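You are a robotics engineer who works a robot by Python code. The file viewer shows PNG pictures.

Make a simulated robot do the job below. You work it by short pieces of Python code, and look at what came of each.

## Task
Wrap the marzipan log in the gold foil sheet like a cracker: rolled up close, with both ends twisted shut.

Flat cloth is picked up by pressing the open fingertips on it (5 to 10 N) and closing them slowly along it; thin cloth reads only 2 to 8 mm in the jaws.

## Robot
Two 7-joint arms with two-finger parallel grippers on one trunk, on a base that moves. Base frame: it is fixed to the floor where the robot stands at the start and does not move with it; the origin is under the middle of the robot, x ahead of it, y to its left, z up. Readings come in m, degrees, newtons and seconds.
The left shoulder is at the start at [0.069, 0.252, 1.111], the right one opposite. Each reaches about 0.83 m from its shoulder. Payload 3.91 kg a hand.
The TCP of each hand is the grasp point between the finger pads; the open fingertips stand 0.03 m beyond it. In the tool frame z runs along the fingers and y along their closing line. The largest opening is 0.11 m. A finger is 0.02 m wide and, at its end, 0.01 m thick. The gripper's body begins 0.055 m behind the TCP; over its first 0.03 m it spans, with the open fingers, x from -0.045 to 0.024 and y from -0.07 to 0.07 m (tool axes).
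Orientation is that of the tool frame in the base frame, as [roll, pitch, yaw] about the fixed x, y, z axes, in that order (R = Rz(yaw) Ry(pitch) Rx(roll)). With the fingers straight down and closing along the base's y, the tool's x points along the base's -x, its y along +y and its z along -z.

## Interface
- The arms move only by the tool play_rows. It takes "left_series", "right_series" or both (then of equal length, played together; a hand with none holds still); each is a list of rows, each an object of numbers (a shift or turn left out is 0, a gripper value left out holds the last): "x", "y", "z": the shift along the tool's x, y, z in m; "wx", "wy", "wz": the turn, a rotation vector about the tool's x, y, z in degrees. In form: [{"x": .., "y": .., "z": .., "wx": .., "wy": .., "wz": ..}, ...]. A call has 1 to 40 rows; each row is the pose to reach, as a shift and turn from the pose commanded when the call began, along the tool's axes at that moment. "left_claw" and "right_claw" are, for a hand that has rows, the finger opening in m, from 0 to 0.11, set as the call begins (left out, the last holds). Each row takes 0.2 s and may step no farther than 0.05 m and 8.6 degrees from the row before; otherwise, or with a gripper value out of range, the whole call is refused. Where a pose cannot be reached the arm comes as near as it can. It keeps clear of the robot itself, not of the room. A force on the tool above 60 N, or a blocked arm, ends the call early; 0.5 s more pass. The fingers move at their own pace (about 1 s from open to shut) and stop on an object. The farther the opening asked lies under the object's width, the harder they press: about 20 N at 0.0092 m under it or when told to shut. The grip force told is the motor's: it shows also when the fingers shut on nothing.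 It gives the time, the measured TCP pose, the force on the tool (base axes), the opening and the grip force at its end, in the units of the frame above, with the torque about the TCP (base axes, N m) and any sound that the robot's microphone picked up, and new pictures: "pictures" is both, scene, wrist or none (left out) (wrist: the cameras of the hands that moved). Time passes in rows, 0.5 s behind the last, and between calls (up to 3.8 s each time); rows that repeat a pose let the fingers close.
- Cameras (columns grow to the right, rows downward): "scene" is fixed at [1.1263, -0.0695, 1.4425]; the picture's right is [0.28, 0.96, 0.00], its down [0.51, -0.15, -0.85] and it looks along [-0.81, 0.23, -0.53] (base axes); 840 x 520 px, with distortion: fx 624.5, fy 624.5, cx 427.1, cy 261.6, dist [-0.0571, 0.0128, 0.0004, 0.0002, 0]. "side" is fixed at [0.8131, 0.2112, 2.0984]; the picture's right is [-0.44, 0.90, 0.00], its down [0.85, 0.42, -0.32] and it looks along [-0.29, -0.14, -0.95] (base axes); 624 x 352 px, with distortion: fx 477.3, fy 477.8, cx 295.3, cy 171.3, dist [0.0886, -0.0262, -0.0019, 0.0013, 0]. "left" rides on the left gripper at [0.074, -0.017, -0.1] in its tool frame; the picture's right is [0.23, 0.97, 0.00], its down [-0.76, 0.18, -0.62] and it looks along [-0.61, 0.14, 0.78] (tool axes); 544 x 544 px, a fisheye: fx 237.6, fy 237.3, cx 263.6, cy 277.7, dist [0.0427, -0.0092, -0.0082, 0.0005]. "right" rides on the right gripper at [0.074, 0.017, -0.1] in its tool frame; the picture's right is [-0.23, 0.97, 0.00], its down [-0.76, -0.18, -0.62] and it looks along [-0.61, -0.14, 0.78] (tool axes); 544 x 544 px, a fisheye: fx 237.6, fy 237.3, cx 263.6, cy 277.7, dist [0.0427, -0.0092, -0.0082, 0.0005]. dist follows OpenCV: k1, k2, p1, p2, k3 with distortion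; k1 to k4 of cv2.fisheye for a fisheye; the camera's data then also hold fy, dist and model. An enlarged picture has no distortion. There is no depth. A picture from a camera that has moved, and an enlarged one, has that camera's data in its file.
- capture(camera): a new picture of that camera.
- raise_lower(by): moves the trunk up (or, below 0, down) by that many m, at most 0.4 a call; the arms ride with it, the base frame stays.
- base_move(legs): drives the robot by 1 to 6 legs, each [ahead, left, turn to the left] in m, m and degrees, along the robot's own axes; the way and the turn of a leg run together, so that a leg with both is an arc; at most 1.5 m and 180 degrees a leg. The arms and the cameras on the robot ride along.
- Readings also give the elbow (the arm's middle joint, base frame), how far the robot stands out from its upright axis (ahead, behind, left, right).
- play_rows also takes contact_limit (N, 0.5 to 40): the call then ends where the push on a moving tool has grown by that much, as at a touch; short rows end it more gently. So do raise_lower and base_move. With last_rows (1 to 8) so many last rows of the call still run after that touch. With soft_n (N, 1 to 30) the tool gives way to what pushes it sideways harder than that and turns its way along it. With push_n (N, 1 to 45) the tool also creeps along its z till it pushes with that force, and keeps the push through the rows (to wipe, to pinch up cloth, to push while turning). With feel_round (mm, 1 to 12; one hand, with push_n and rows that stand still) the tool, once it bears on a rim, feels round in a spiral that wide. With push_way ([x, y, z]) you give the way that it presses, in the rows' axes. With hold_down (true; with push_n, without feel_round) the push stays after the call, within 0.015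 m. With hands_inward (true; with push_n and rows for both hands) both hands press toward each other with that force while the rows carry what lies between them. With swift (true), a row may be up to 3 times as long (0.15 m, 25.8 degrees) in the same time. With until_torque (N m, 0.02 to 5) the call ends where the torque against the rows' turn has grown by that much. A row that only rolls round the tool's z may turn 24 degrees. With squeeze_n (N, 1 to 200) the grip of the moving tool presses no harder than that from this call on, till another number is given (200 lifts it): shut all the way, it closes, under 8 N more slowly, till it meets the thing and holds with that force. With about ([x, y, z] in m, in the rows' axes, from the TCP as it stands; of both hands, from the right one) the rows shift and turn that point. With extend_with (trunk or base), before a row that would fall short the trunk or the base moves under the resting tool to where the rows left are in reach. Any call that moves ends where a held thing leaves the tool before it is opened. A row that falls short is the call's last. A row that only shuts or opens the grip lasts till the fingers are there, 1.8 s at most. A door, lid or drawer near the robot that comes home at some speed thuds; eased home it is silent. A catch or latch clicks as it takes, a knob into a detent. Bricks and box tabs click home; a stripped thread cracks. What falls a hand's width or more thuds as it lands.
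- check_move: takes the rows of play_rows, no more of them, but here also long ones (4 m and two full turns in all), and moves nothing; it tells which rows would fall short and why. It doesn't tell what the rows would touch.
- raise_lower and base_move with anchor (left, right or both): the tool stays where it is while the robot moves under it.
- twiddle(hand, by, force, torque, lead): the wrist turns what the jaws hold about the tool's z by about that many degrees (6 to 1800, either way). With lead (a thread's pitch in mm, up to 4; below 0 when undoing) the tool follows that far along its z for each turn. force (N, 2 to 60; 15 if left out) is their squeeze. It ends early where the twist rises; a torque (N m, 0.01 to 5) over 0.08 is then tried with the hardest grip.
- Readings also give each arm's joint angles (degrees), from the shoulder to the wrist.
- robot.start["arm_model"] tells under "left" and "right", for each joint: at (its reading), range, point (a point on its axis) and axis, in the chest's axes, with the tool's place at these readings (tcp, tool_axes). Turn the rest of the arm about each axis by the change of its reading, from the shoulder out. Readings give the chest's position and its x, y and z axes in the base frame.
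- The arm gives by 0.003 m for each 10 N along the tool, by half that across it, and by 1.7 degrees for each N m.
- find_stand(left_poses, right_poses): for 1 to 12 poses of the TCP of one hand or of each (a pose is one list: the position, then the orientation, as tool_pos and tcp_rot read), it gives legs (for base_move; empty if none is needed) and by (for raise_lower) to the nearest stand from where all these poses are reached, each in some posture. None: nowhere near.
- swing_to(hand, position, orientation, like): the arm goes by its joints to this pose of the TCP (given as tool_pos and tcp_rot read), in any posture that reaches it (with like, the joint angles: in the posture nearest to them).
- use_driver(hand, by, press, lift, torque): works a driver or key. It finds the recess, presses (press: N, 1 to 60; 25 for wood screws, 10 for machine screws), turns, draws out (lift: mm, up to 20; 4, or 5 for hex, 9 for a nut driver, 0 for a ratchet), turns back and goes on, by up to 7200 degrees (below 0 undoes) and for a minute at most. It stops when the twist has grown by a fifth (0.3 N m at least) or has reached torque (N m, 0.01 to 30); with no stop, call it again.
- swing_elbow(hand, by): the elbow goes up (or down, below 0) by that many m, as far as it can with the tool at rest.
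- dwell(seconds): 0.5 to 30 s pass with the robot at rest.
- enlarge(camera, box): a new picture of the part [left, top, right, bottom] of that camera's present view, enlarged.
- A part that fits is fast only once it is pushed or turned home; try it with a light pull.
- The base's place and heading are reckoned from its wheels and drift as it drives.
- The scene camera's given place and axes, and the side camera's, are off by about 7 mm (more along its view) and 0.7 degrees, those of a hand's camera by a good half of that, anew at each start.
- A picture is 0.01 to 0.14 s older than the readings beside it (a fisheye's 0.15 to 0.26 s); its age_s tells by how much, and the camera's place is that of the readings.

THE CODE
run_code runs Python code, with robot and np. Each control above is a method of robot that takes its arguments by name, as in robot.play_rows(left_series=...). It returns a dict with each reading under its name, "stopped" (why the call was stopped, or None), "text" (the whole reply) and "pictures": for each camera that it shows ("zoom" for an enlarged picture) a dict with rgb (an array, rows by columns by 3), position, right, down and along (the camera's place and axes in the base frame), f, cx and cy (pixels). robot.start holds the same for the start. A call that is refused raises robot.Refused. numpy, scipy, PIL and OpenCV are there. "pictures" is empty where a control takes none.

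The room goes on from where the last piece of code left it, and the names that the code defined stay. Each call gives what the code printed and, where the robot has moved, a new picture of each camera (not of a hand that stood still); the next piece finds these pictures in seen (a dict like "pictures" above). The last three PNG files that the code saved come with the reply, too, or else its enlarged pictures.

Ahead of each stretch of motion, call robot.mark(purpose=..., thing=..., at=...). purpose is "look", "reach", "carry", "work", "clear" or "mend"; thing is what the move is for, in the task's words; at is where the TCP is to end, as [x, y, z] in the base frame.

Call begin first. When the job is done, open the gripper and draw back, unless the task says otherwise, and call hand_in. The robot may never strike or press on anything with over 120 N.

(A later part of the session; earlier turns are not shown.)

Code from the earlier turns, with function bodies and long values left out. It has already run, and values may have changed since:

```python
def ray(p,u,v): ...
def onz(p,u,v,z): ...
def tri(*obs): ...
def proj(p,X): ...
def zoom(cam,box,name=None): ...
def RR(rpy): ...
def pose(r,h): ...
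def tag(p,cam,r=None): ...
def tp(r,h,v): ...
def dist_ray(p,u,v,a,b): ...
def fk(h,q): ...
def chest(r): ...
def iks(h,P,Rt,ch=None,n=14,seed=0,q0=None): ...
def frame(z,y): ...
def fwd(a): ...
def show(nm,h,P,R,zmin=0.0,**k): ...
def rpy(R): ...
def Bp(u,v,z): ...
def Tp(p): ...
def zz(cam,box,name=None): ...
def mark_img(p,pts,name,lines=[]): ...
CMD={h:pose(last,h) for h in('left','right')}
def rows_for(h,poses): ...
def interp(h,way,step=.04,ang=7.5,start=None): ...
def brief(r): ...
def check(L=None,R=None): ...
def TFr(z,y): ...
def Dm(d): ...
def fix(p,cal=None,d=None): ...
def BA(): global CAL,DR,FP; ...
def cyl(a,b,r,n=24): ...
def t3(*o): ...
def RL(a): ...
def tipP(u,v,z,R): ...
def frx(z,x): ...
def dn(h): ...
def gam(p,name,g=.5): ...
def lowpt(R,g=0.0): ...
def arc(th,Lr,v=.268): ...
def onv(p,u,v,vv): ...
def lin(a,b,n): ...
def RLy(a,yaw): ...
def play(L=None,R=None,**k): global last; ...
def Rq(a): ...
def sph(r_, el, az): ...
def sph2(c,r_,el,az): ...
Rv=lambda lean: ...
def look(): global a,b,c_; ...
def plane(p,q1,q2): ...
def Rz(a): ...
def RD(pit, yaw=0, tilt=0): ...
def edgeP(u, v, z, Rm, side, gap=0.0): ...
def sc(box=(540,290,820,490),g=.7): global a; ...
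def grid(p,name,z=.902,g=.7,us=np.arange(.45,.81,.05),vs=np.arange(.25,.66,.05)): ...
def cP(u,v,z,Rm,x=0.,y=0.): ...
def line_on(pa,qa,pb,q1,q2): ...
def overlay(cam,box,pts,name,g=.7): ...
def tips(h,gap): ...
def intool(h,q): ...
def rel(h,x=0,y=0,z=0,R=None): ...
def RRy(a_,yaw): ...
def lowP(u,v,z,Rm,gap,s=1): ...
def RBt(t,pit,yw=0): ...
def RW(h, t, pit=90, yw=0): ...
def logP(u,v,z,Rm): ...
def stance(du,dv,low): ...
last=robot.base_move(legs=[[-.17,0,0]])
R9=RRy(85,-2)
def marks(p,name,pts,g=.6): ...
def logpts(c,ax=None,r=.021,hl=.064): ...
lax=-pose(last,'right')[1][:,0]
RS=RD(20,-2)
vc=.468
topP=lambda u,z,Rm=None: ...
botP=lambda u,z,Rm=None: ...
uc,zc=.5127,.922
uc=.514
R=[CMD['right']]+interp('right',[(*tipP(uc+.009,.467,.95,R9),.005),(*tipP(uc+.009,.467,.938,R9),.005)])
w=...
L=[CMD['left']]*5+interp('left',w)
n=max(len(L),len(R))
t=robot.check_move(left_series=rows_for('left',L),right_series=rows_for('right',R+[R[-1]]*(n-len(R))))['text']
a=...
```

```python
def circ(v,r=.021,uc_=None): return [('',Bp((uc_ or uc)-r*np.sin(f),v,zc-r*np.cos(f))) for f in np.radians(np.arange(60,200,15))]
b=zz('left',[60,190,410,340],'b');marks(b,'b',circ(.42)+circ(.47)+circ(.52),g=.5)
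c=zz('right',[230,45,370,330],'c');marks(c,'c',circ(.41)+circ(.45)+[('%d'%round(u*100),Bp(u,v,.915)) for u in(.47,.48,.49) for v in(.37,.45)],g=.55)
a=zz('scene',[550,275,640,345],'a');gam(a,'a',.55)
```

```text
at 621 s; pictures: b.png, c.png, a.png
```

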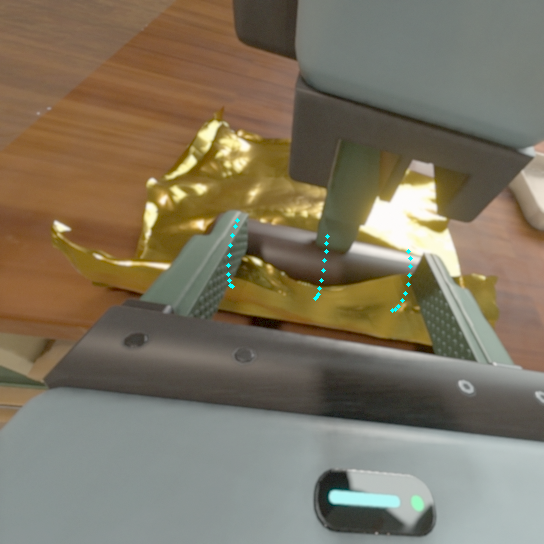

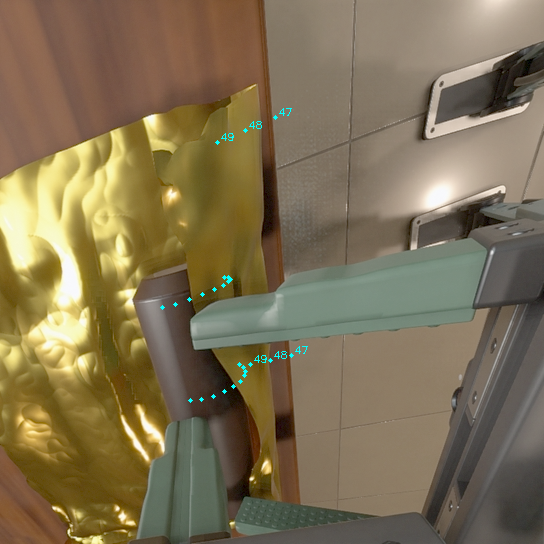

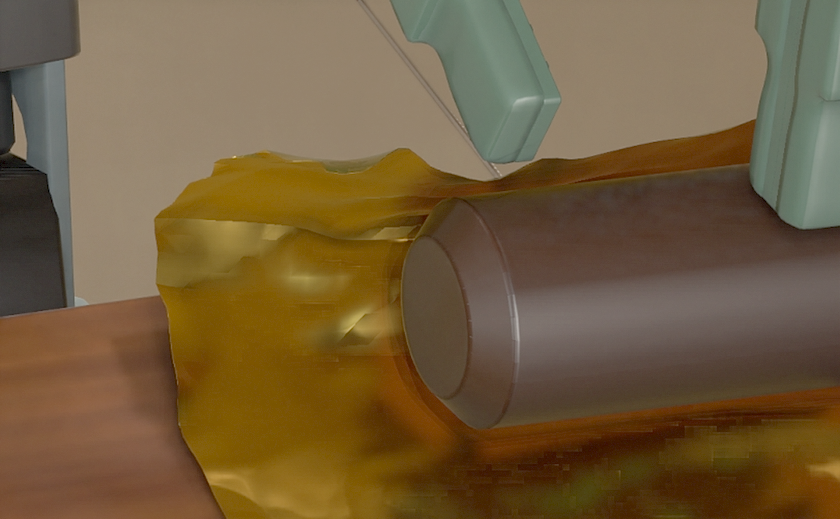

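```python
print(Tp(tp(last,'left',[-.01,0,.03])),Tp(CMD['left'][0]),Tp(pose(last,'left')[0]))
robot.mark(purpose='mend',thing='gold foil sheet (press the loose flap to the log)',at=list(topP(uc-.020,.9225)[0]))
L=interp('left',[(*botP(.485,.948),.012),(*botP(.462,.94),.012),(*botP(.461,.915),.012),(*botP(.466,.9035),.008),(*topP(uc-.020,.9225),.005)])
t=robot.check_move(left_series=rows_for('left',L))['text'];print(t[:400])
if t.startswith('every'):
    play(L,None)
    print(Tp(tp(last,'left',[.01,0,.03])))
    a=zz('scene',[540,260,760,400],'a');gam(a,'a',.65)
    c=zz('right',[230,45,370,330],'c');gam(c,'c',.55)
```

```text
[0.5009 0.4686 0.9449] [0.4765 0.4689 0.9606] [0.476  0.4694 0.9644]
every row is in reach
t 624.1 stopped None
left uvz [0.4602 0.469  0.9245] z [ 0.94 -0.03 -0.34] y [-0.03 -1.   -0.  ] F [-1.5  0.5  1.1] M [-0.05  0.01 -0.03] gap 0.09 0.1 q [90.5, 11.5, -123.4, 98.1, 0.0, -82.3, -58.1]
right uvz [0.5187 0.4677 0.9734] z [ 0.1  0.  -1. ] y [-0.99  0.04 -0.1 ] F [-0.3  2.  10.4] M [ 0.07  0.05 -0.01] gap 0.0002 11.1 q [90.2, -7.5, -81.9, 41.5, -108.8, 84.1, 140.9]
  > left joints allow a turn about the tool's z of: [140.0, -300.0]
[0.4918 0.4679 0.9238]
at 624 s; pictures: scene, left, side, a.png, c.png
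```

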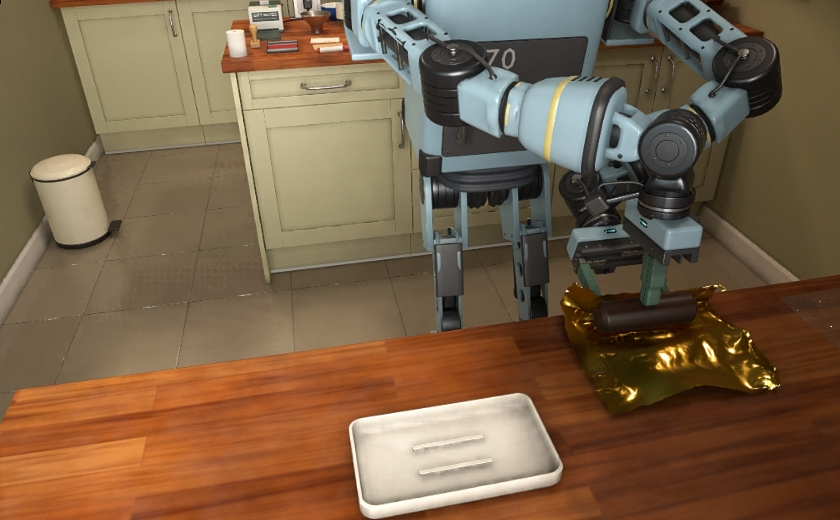

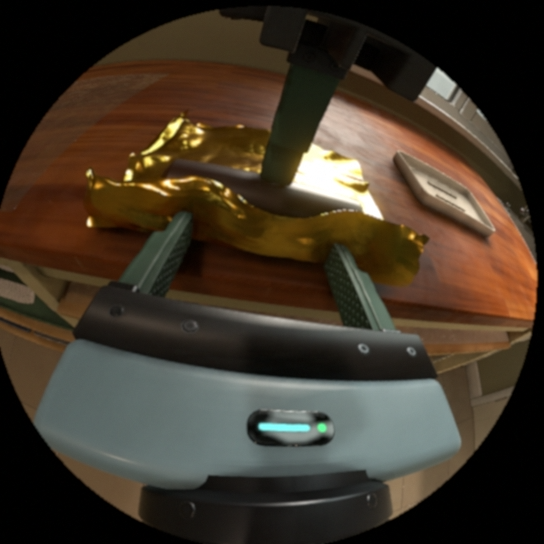

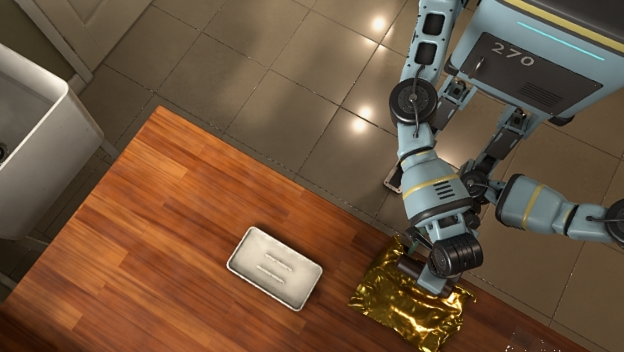

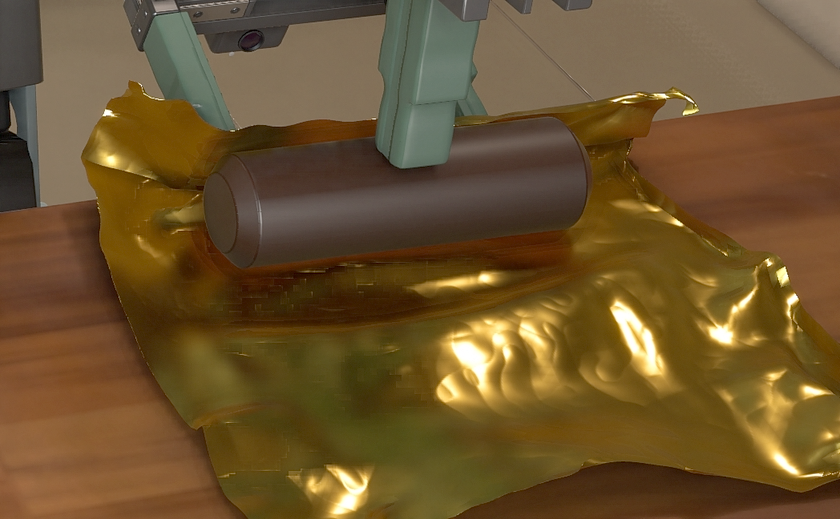

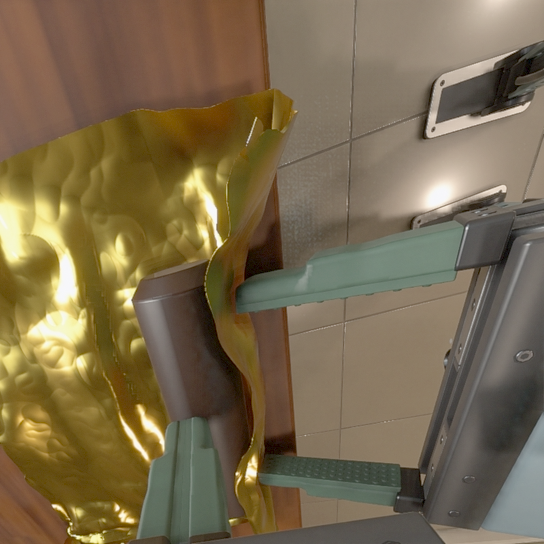

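```python
robot.mark(purpose='work',thing='gold foil sheet (wipe the flap up round the log)',at=list(botP(uc-.0122,zc+.0146)[0]))
rr=.019
cp_=lambda f,r: (uc-r*np.sin(np.radians(f)),zc-r*np.cos(np.radians(f)))
w=[(*topP(*cp_(f,rr)),.004) for f in (95,110)]+[(*botP(*cp_(f,rr)),.004) for f in (110,125,140)]
L=interp('left',w)
R=interp('right',[tipP(uc+.008,.467,.936,R9)])
play(L,R)
print(Tp(tp(last,'left',[-.01,0,.03])))
a=zz('scene',[540,260,760,400],'a');gam(a,'a',.65)
c=zz('right',[200,45,370,330],'c');gam(c,'c',.55)
```

```text
t 627.4 stopped None
left uvz [0.4761 0.4702 0.959 ] z [ 0.94 -0.03 -0.34] y [-0.03 -1.   -0.  ] F [ 0.2 -0.6 -0.5] M [-0.01  0.02  0.  ] gap 0.09 0.1 q [94.1, 12.9, -120.9, 99.6, 3.1, -81.0, -61.0]
right uvz [0.5183 0.4677 0.9733] z [ 0.1 -0.  -1. ] y [-0.99  0.04 -0.1 ] F [ 0.6  2.7 14.7] M [0.04 0.06 0.  ] gap 0.0002 11.0 q [90.1, -7.3, -81.9, 41.8, -108.8, 84.1, 141.0]
  > left joints allow a turn about the tool's z of: [140.0, -290.0]
  > right joints allow a turn about the tool's z of: [30.0, -310.0]
[0.501  0.4694 0.9395]
at 628 s; pictures: scene, left, side, a.png, c.png
```

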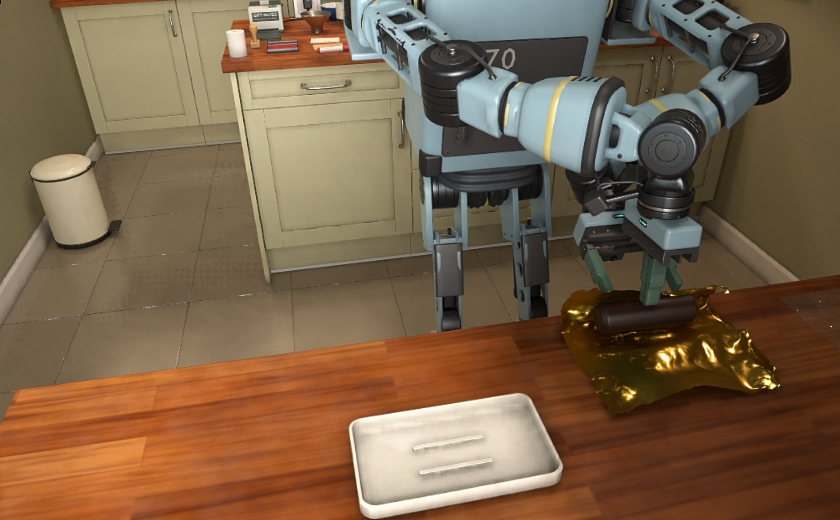

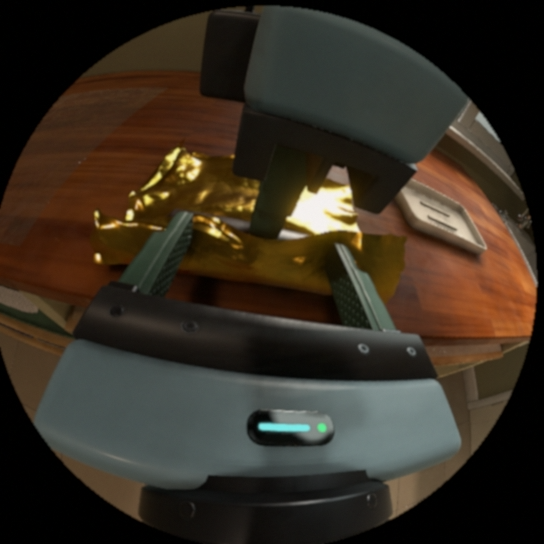

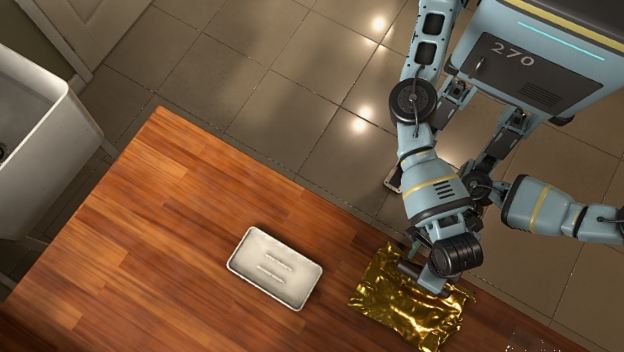

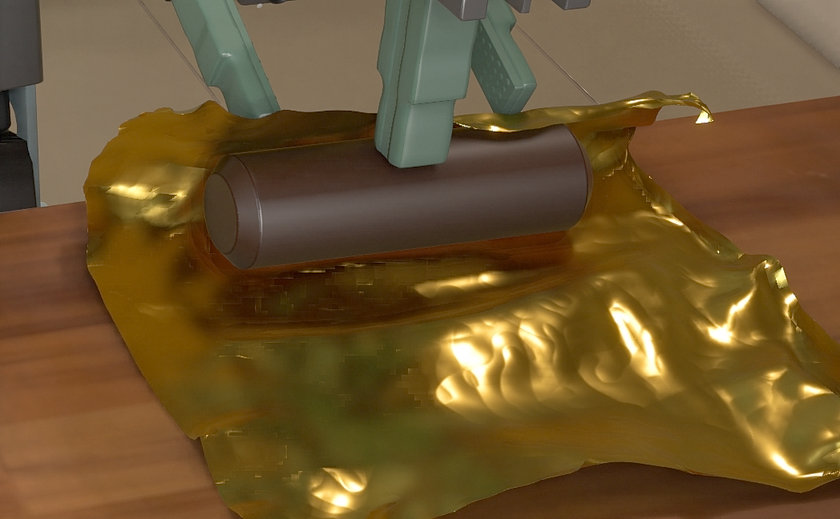

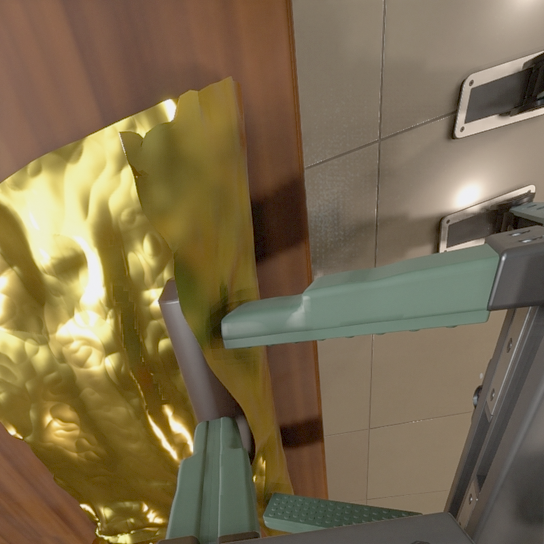

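```python
re=.0222;dz=-.0065
def cyc(f,f0=152):
    c=uc+re*np.radians(f-f0);return botP(c-.0215*np.sin(np.radians(f))+.001*(f<170),zc-.0215*np.cos(np.radians(f))+dz)
def flat(dc,c0,beta=20,Rm=None):
    b_=np.radians(beta);return botP(c0+.0215*np.sin(b_)+(1+np.cos(b_))*dc,zc+.0215*np.cos(b_)+dz-np.sin(b_)*dc,Rm)
c0=uc+re*np.radians(48)
robot.mark(purpose='work',thing='marzipan log (roll it up in the foil)',at=list(flat(.018,c0)[0]))
L=interp('left',[(*cyc(152),.003)]);L+=[L[-1]]*(9-len(L))
L+=interp('left',[(*cyc(f),.007) for f in(164,176,188,200)]+[(*flat(.018,c0),.008)],start=L[-1])
RH=RRy(80,0)
R=[CMD['right']]*2+interp('right',[(*tipP(uc+.012,.466,.975,R9),.02),(*tipP(uc+.02,.31,1.0,RH),.035)])
n=max(len(L),len(R));print(len(L),len(R))
t=robot.check_move(left_series=rows_for('left',L),right_series=rows_for('right',R+[R[-1]]*(n-len(R))))['text'];print(t[:400])
if t.startswith('every'):
    play(L,R)
    print(Tp(tp(last,'left',[-.01,0,.03])))
    a=zz('scene',[560,280,790,420],'a');gam(a,'a',.65)
    b=zz('side',[335,225,485,345],'b');grid(b,'b',z=.922,us=np.arange(.5,.7,.05),vs=np.array([.32,.62]))
```

```text
22 9
every row is in reach
t 632.9 stopped None
left uvz [0.5488 0.4694 0.9532] z [ 0.94 -0.03 -0.34] y [-0.03 -1.   -0.  ] F [-0.1 -0.3 -0.2] M [ 0.01  0.02 -0.02] gap 0.09 0.0 q [93.6, 10.0, -120.0, 83.4, 4.7, -67.6, -62.8]
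right uvz [0.5262 0.3103 1.0306] z [ 0.17  0.   -0.98] y [-0.98 -0.   -0.17] F [0.2 0.2 0.5] M [-0.02  0.01  0.02] gap 0.0002 10.3 q [91.8, 20.6, -77.6, 72.1, -109.3, 89.0, 139.4]
  > left joints allow a turn about the tool's z of: [130.0, -280.0]
  > right joints allow a turn about the tool's z of: [30.0, -310.0]
[0.5736 0.4687 0.9337]
at 633 s; pictures: scene, right, left, side, a.png, b.png
```

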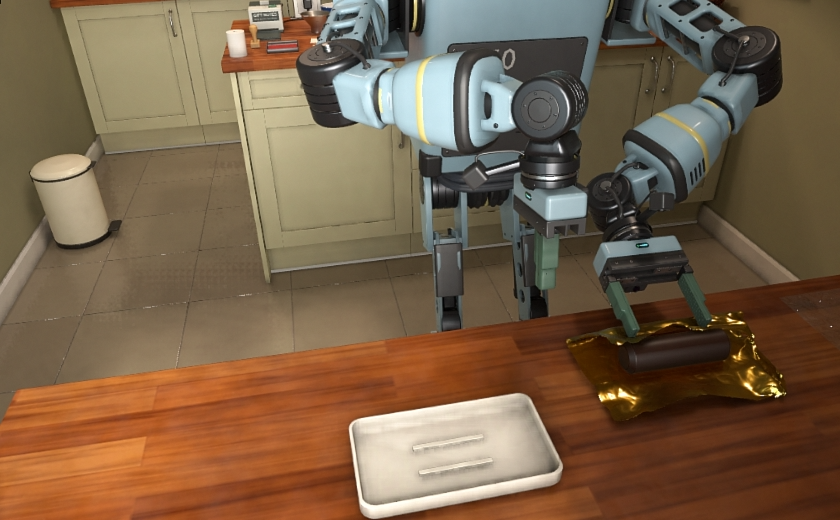

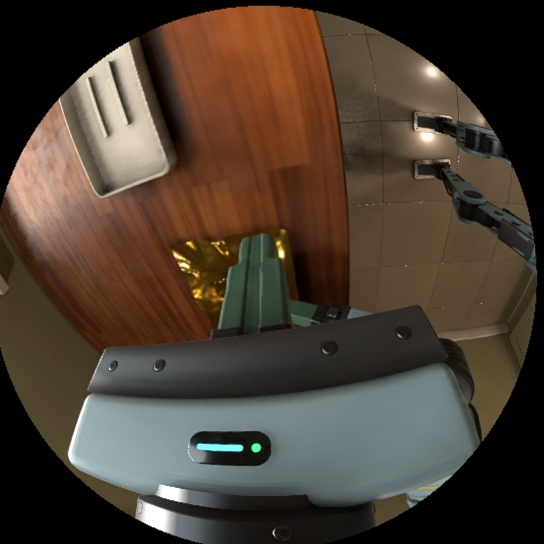

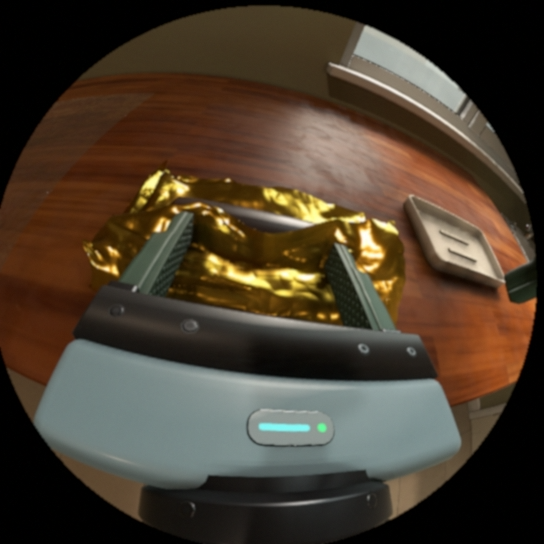

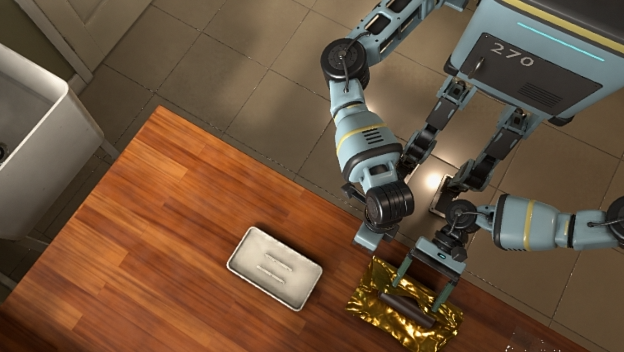

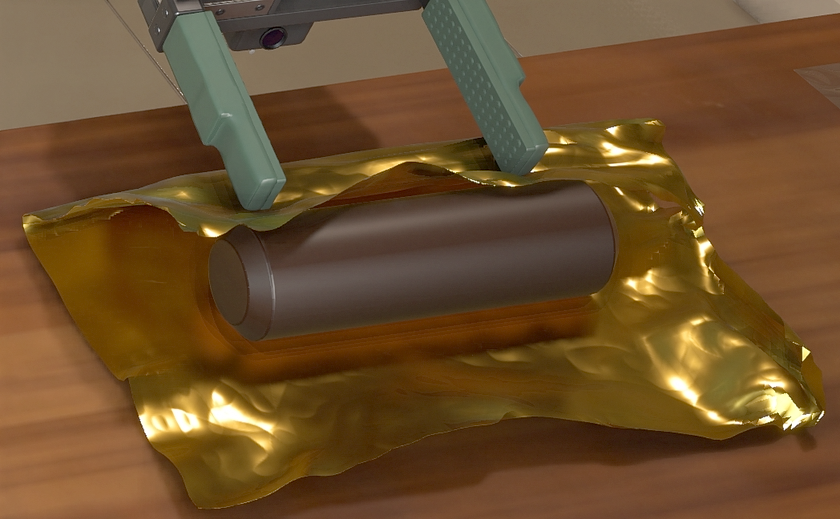

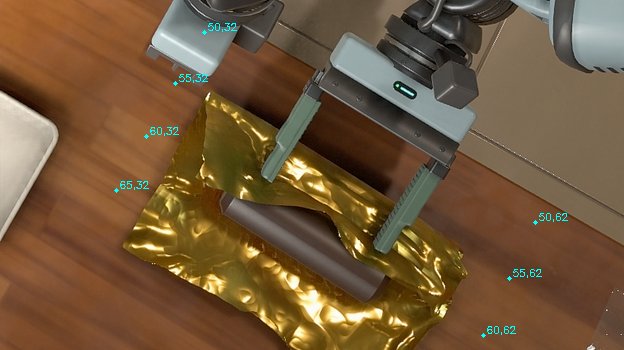

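```python
RC=RD(90,-2)
robot.mark(purpose='mend',thing='marzipan log (roll it back into the fold)',at=list(tipP(.64,.467,.975,RC)[0]))
L=interp('left',[(*botP(.562,.947),.012),(*botP(.505,.94),.012)])
R=interp('right',[(*tipP(.53,.40,.99,RD(88,-30)),.015),(*tipP(.53,.455,.98,RC),.015)],ang=8.2)
n=max(len(L),len(R));print(len(L),len(R))
t=robot.check_move(left_series=rows_for('left',L+[L[-1]]*(n-len(L))),right_series=rows_for('right',R+[R[-1]]*(n-len(R))))['text'];print(t[:400])
```

```text
7 12
every row is in reach
at 633 s; pictures: scene, side
```

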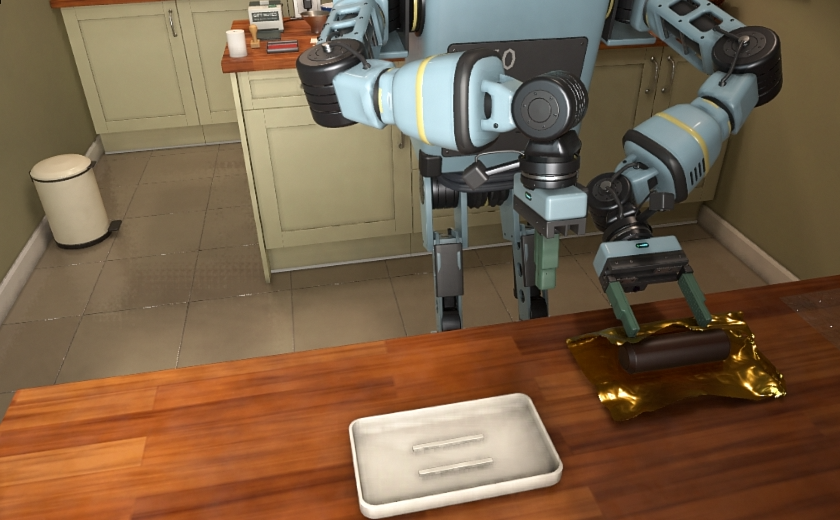

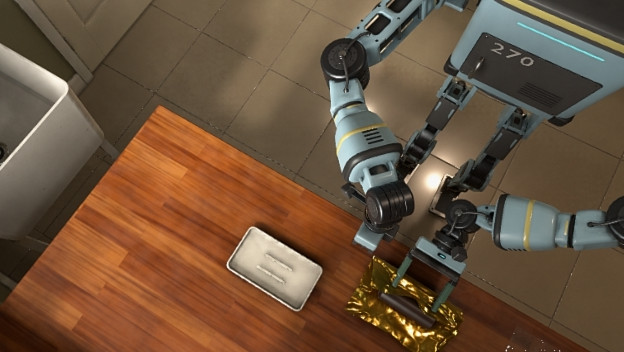

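```python
R=[CMD['right']]*2+R
play(L,R,right_claw=.045)
last=robot.base_move(legs=[[.12,0,0]],anchor='left');brief(last);print(last['robot x, y, heading'])
CMD['right']=pose(last,'right');CMD['left']=pose(last,'left')
a=zz('scene',[560,280,790,420],'a')
pts=logpts(Bp(.6,.467,.922))+[('f',tp(last,'right',[x,y,.03])) for x in(-.01,.01) for y in(-.0225,.0225)]+[('f',tp(last,'left',[x,y,.03])) for x in(-.01,.01) for y in(-.045,.045)]
marks(a,'a',pts)
b=zz('left',[70,100,430,330],'b');marks(b,'b',pts)
c=zz('side',[335,225,485,345],'c');marks(c,'c',pts)
```

```text
t 636.3 stopped None
left uvz [0.4805 0.4693 0.9619] z [ 0.94 -0.03 -0.34] y [-0.03 -1.   -0.  ] F [ 0.5 -0.4  0.3] M [ 0.01  0.   -0.04] gap 0.09 0.1 q [95.2, 12.8, -121.0, 99.7, 3.9, -80.8, -61.0]
right uvz [0.5286 0.454  1.0112] z [ 0.01 -0.01 -1.  ] y [-0.03 -1.    0.01] F [-1.  -0.3  0.1] M [-0.    0.03  0.01] gap 0.0445 0.0 q [95.7, -10.7, -82.8, 30.7, -100.6, 89.0, 42.9]
  > left joints allow a turn about the tool's z of: [140.0, -290.0]
  > right joints allow a turn about the tool's z of: [130.0, -210.0]
t 639.4 stopped None
left uvz [0.4806 0.4701 0.9628] z [ 0.94 -0.03 -0.34] y [-0.03 -1.   -0.  ] F [-0.1 -0.5 -0.1] M [ 0.04 -0.01  0.04] gap 0.09 0.1 q [91.1, 11.8, -123.2, 118.8, 0.4, -102.6, -58.2]
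right uvz [0.6494 0.4553 1.0113] z [ 0.01 -0.   -1.  ] y [-0.04 -1.    0.  ] F [ 0.2  0.9 -0.1] M [-0.    0.01 -0.01] gap 0.0445 0.0 q [95.5, -10.8, -82.9, 30.4, -100.6, 88.8, 42.9]
[0.0957, 0.4297, -4.9]
at 639 s; pictures: scene, right, left, side, a.png, b.png, c.png
```

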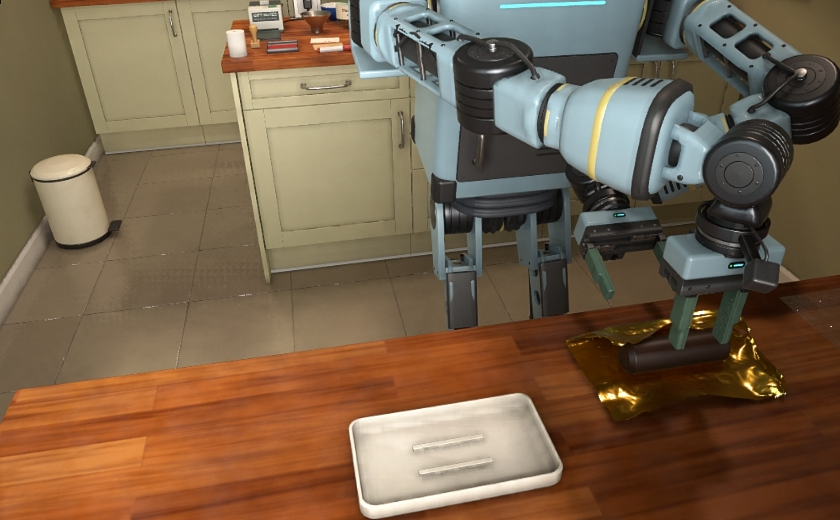

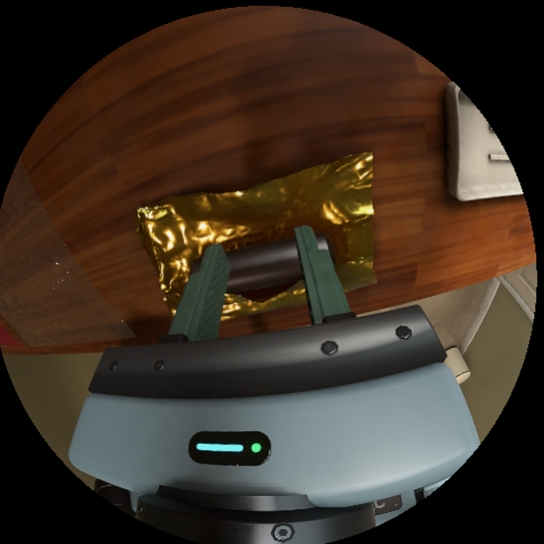

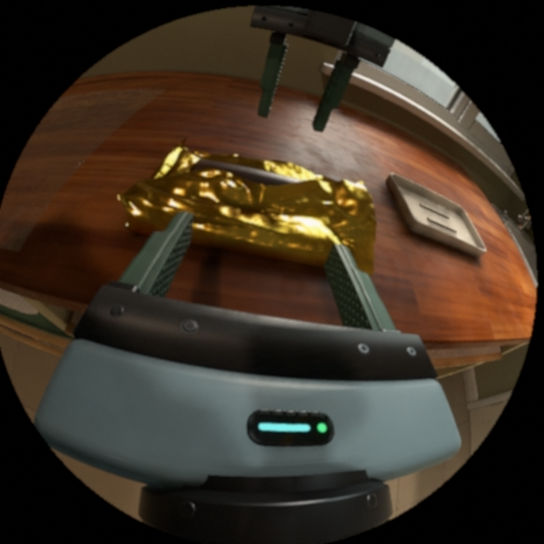

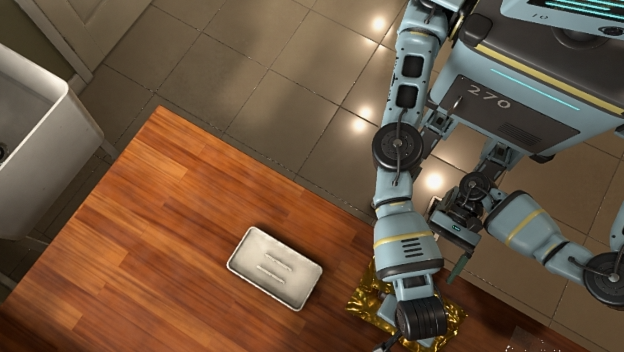

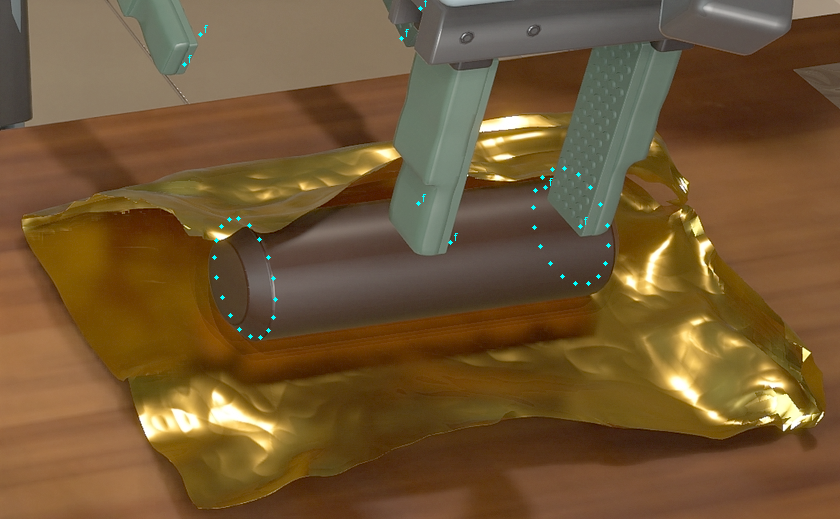

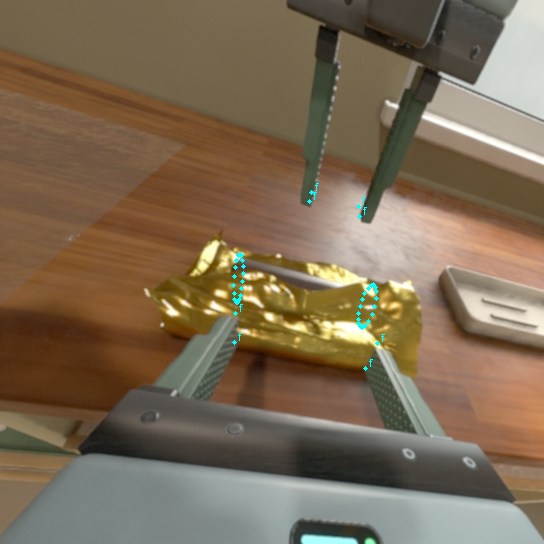

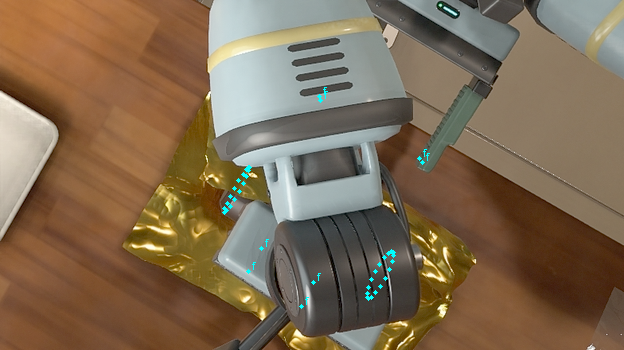

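```python
vc=.467
robot.mark(purpose='mend',thing='marzipan log (roll it back into the fold)',at=list(tipP(.607,vc,.903,RC)[0]))
R=interp('right',[(*tipP(.638,vc,.945,RC),.018),(*tipP(.636,vc,.908,RC),.012),(*tipP(.631,vc,.908,RC),.005),(*tipP(.605,vc,.929,RC),.005),(*tipP(.608,vc,.929,RC),.005),(*tipP(.608,vc,.902,RC),.007)])
t=robot.check_move(right_series=rows_for('right',R))['text'];print(t[:400])
if t.startswith('every'):
    play(None,R)
    print(Tp(tp(last,'right',[-.01,0,.03])))
    a=zz('scene',[560,280,790,420],'a');marks(a,'a',logpts(Bp(.577,.467,.922)))
    b=zz('left',[70,100,430,330],'b');gam(b,'b',.6)
```

```text
every row is in reach
t 643.8 stopped None
left uvz [0.4811 0.47   0.9627] z [ 0.94 -0.03 -0.34] y [-0.03 -1.   -0.  ] F [ 0.5 -0.1 -0.2] M [-0.02 -0.01  0.01] gap 0.09 0.0 q [91.1, 11.8, -123.2, 118.8, 0.4, -102.6, -58.2]
right uvz [0.6094 0.4644 0.9317] z [-0. -0. -1.] y [-0.03 -1.    0.  ] F [-0.3 -0.1 -0.5] M [0.01 0.03 0.02] gap 0.0445 0.0 q [87.5, -5.6, -86.5, 45.2, -103.5, 83.7, 53.2]
  > right joints allow a turn about the tool's z of: [120.0, -220.0]
[0.5993 0.4646 0.9017]
at 644 s; pictures: scene, right, side, a.png, b.png
```

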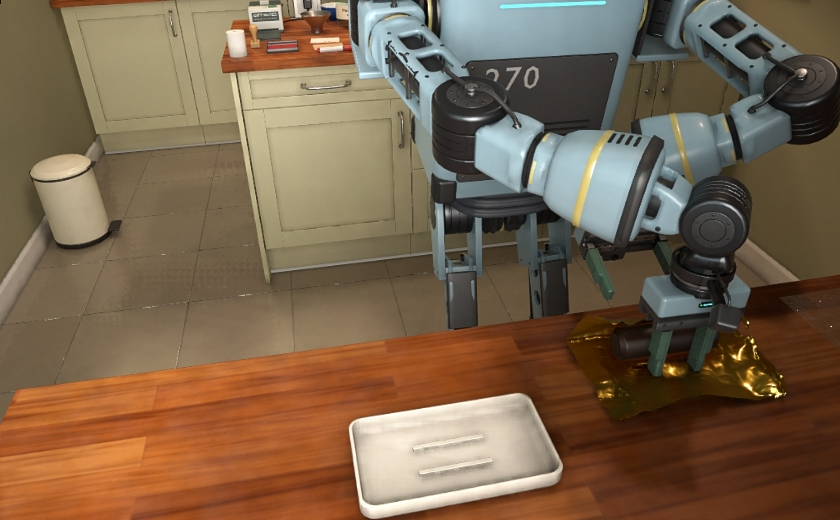

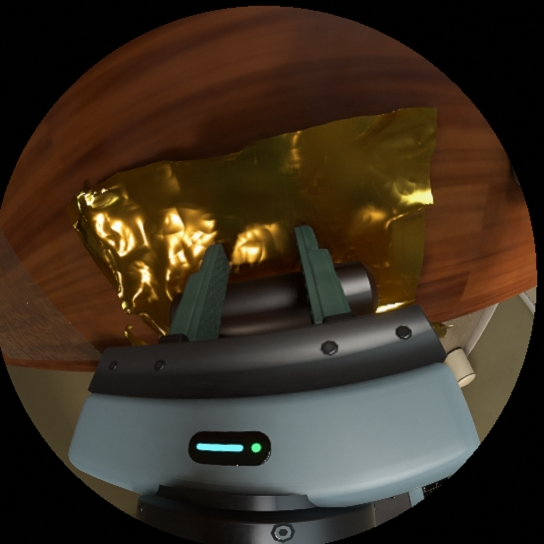

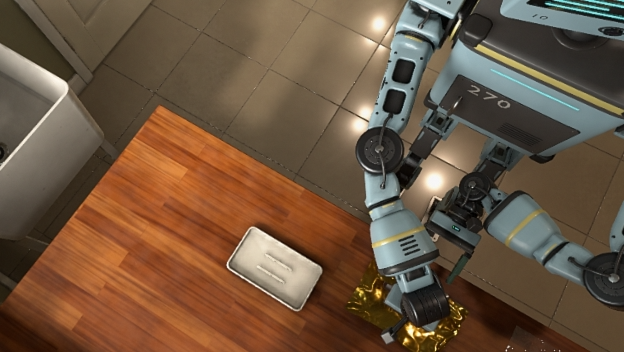

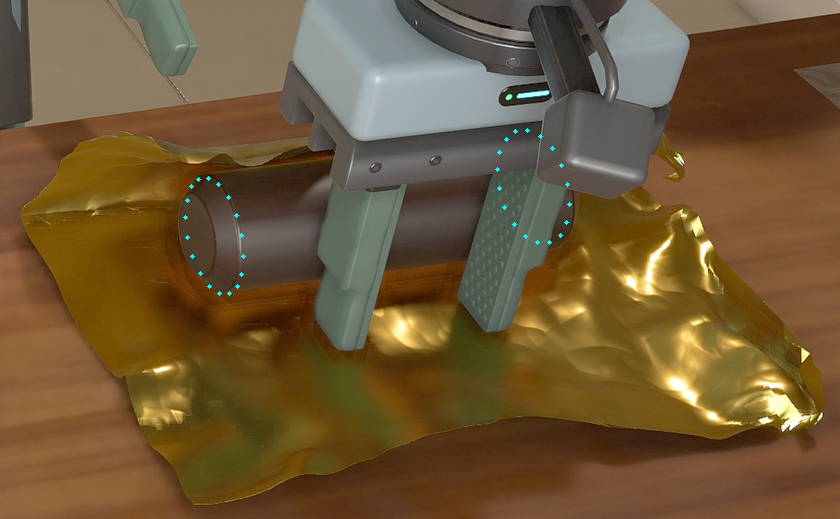

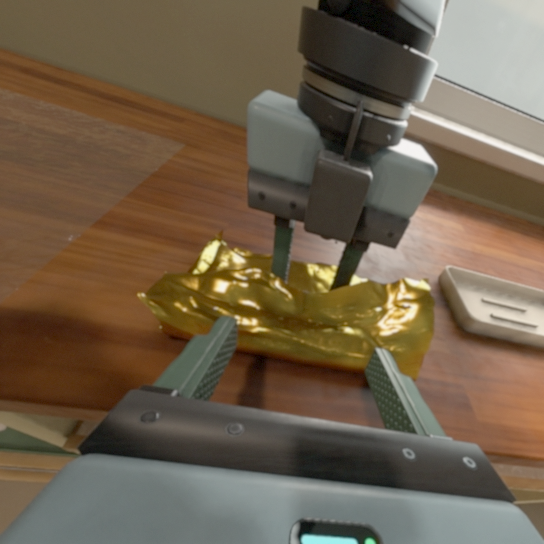

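```python
uc=.578
robot.mark(purpose='work',thing='gold foil sheet (wipe the flap over the log)',at=list(botP(uc+.006,zc+.015)[0]))
cp_=lambda f,r,d=0: (uc-r*np.sin(np.radians(f)),zc-r*np.cos(np.radians(f))+d)
w=[(*botP(.518,.915),.012),(*botP(.526,.9035),.008),(*topP(uc-.0195,.9225),.006)]+[(*topP(*cp_(f,.0185)),.004) for f in (108,)]+[(*botP(*cp_(f,.018,-.002)),.004) for f in (112,127,142)]
L=interp('left',w)
R=interp('right',[(*tipP(.608,vc,.897,RC),.002)])
n=max(len(L),len(R))
t=robot.check_move(left_series=rows_for('left',L),right_series=rows_for('right',R+[R[-1]]*(n-len(R))))['text'];print(n,t[:400])
if t.startswith('every'):
    play(L,R)
    print(Tp(tp(last,'left',[-.01,0,.03])))
    a=zz('scene',[560,280,790,420],'a');gam(a,'a',.6)
    b=zz('left',[70,130,430,330],'b');gam(b,'b',.6)
```

```text
21 every row is in reach
t 648.5 stopped None
left uvz [0.5367 0.467  0.9526] z [ 0.94 -0.04 -0.35] y [-0.04 -1.   -0.  ] F [-13.7  -0.5   2.1] M [ 0.    0.21 -0.09] gap 0.0897 0.0 q [92.4, 12.7, -122.5, 109.4, 1.7, -90.7, -59.2]
right uvz [0.6142 0.4651 0.9312] z [ 0.01  0.   -1.  ] y [-0.03 -1.   -0.  ] F [12.4  0.2  6. ] M [-0.01 -0.02  0.12] gap 0.0445 0.0 q [87.3, -6.2, -86.5, 43.5, -103.7, 82.9, 51.8]
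  > left joints allow a turn about the tool's z of: [140.0, -300.0]
  > right joints allow a turn about the tool's z of: [120.0, -220.0]
[0.5613 0.4659 0.9327]
at 650 s; pictures: scene, right, left, side, a.png, b.png
```

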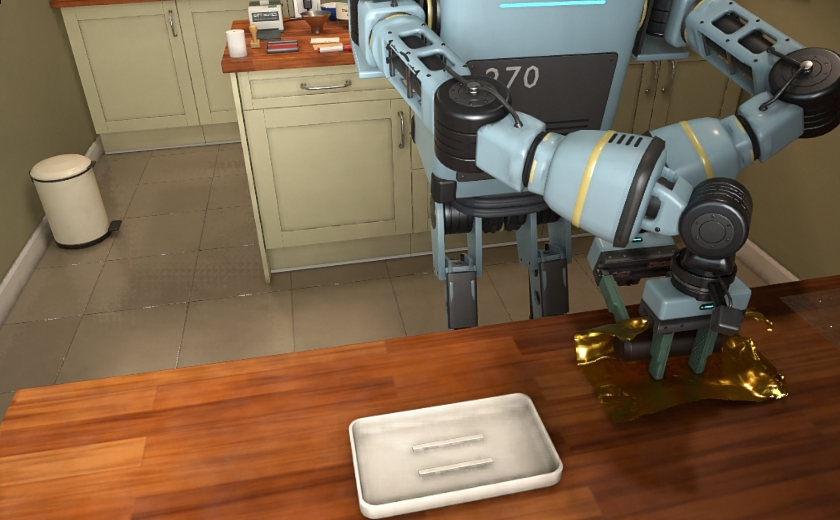

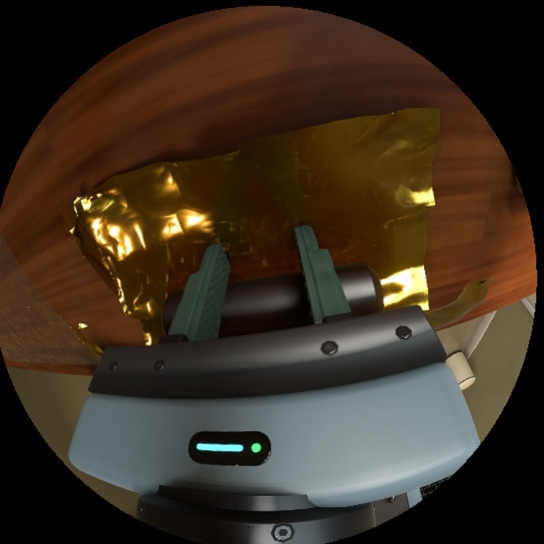

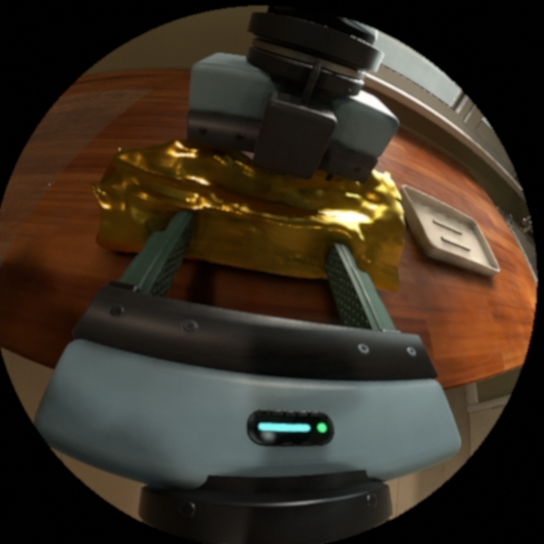

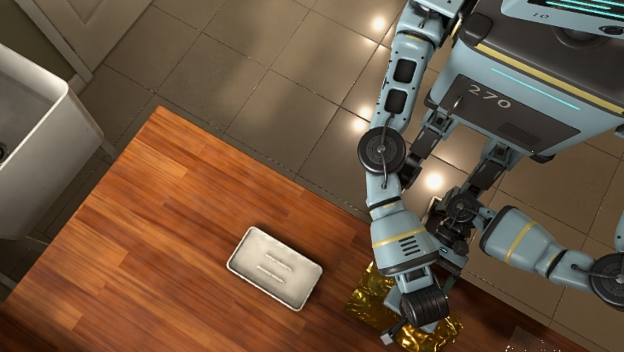

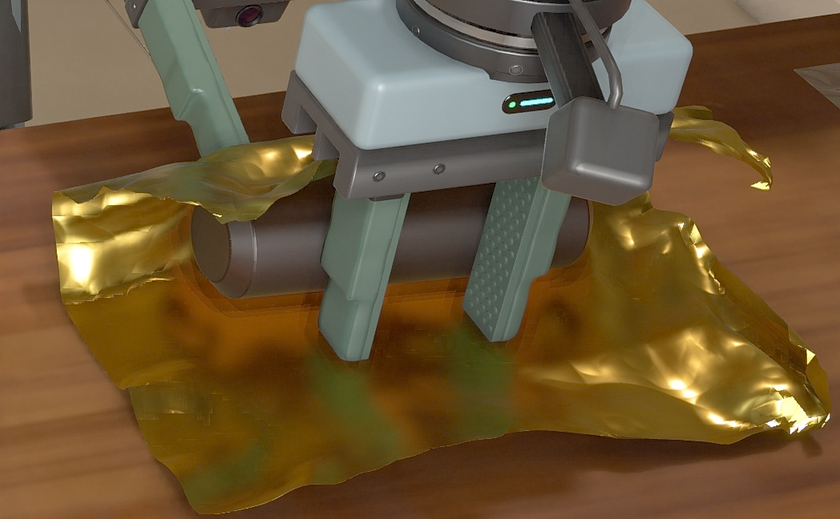

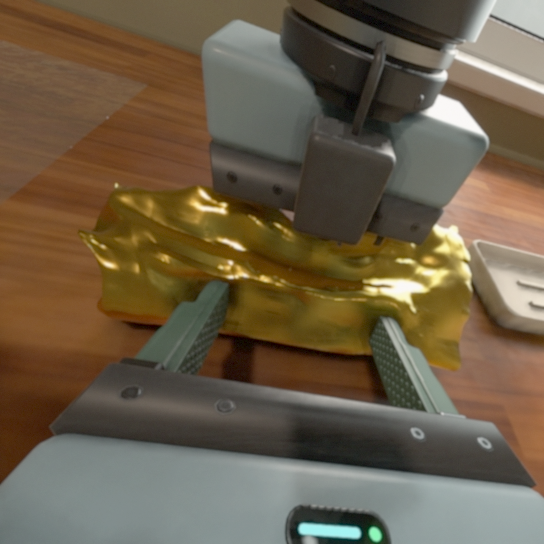

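```python
w=[(*botP(u,z),.004) for u,z in[(.565,.940),(.571,.9425),(.579,.9425),(.587,.9395)]]
L=interp('left',w)
play(L,None)
print(Tp(tp(last,'left',[-.01,0,.03])))
a=zz('scene',[560,280,790,420],'a');gam(a,'a',.6)
b=zz('left',[70,130,430,330],'b');gam(b,'b',.6)
c=zz('right',[70,200,500,380],'c');gam(c,'c',.5)
```

```text
t 651.7 stopped None
left uvz [0.5572 0.4649 0.963 ] z [ 0.94 -0.03 -0.34] y [-0.04 -1.    0.  ] F [-13.6  -0.6  16. ] M [ 0.09 -0.1   0.19] gap 0.0894 0.2 q [93.4, 12.9, -121.2, 106.7, 2.3, -88.4, -60.2]
right uvz [0.6148 0.4641 0.9304] z [ 0.01 -0.   -1.  ] y [-0.04 -1.    0.  ] F [16.3 -0.2  6. ] M [ 0.05  0.02 -0.15] gap 0.0447 0.1 q [87.2, -6.4, -86.5, 43.0, -103.7, 82.8, 52.2]
  > left joints allow a turn about the tool's z of: [140.0, -290.0]
[0.5821 0.464  0.9435]
at 652 s; pictures: scene, left, side, a.png, b.png, c.png
```

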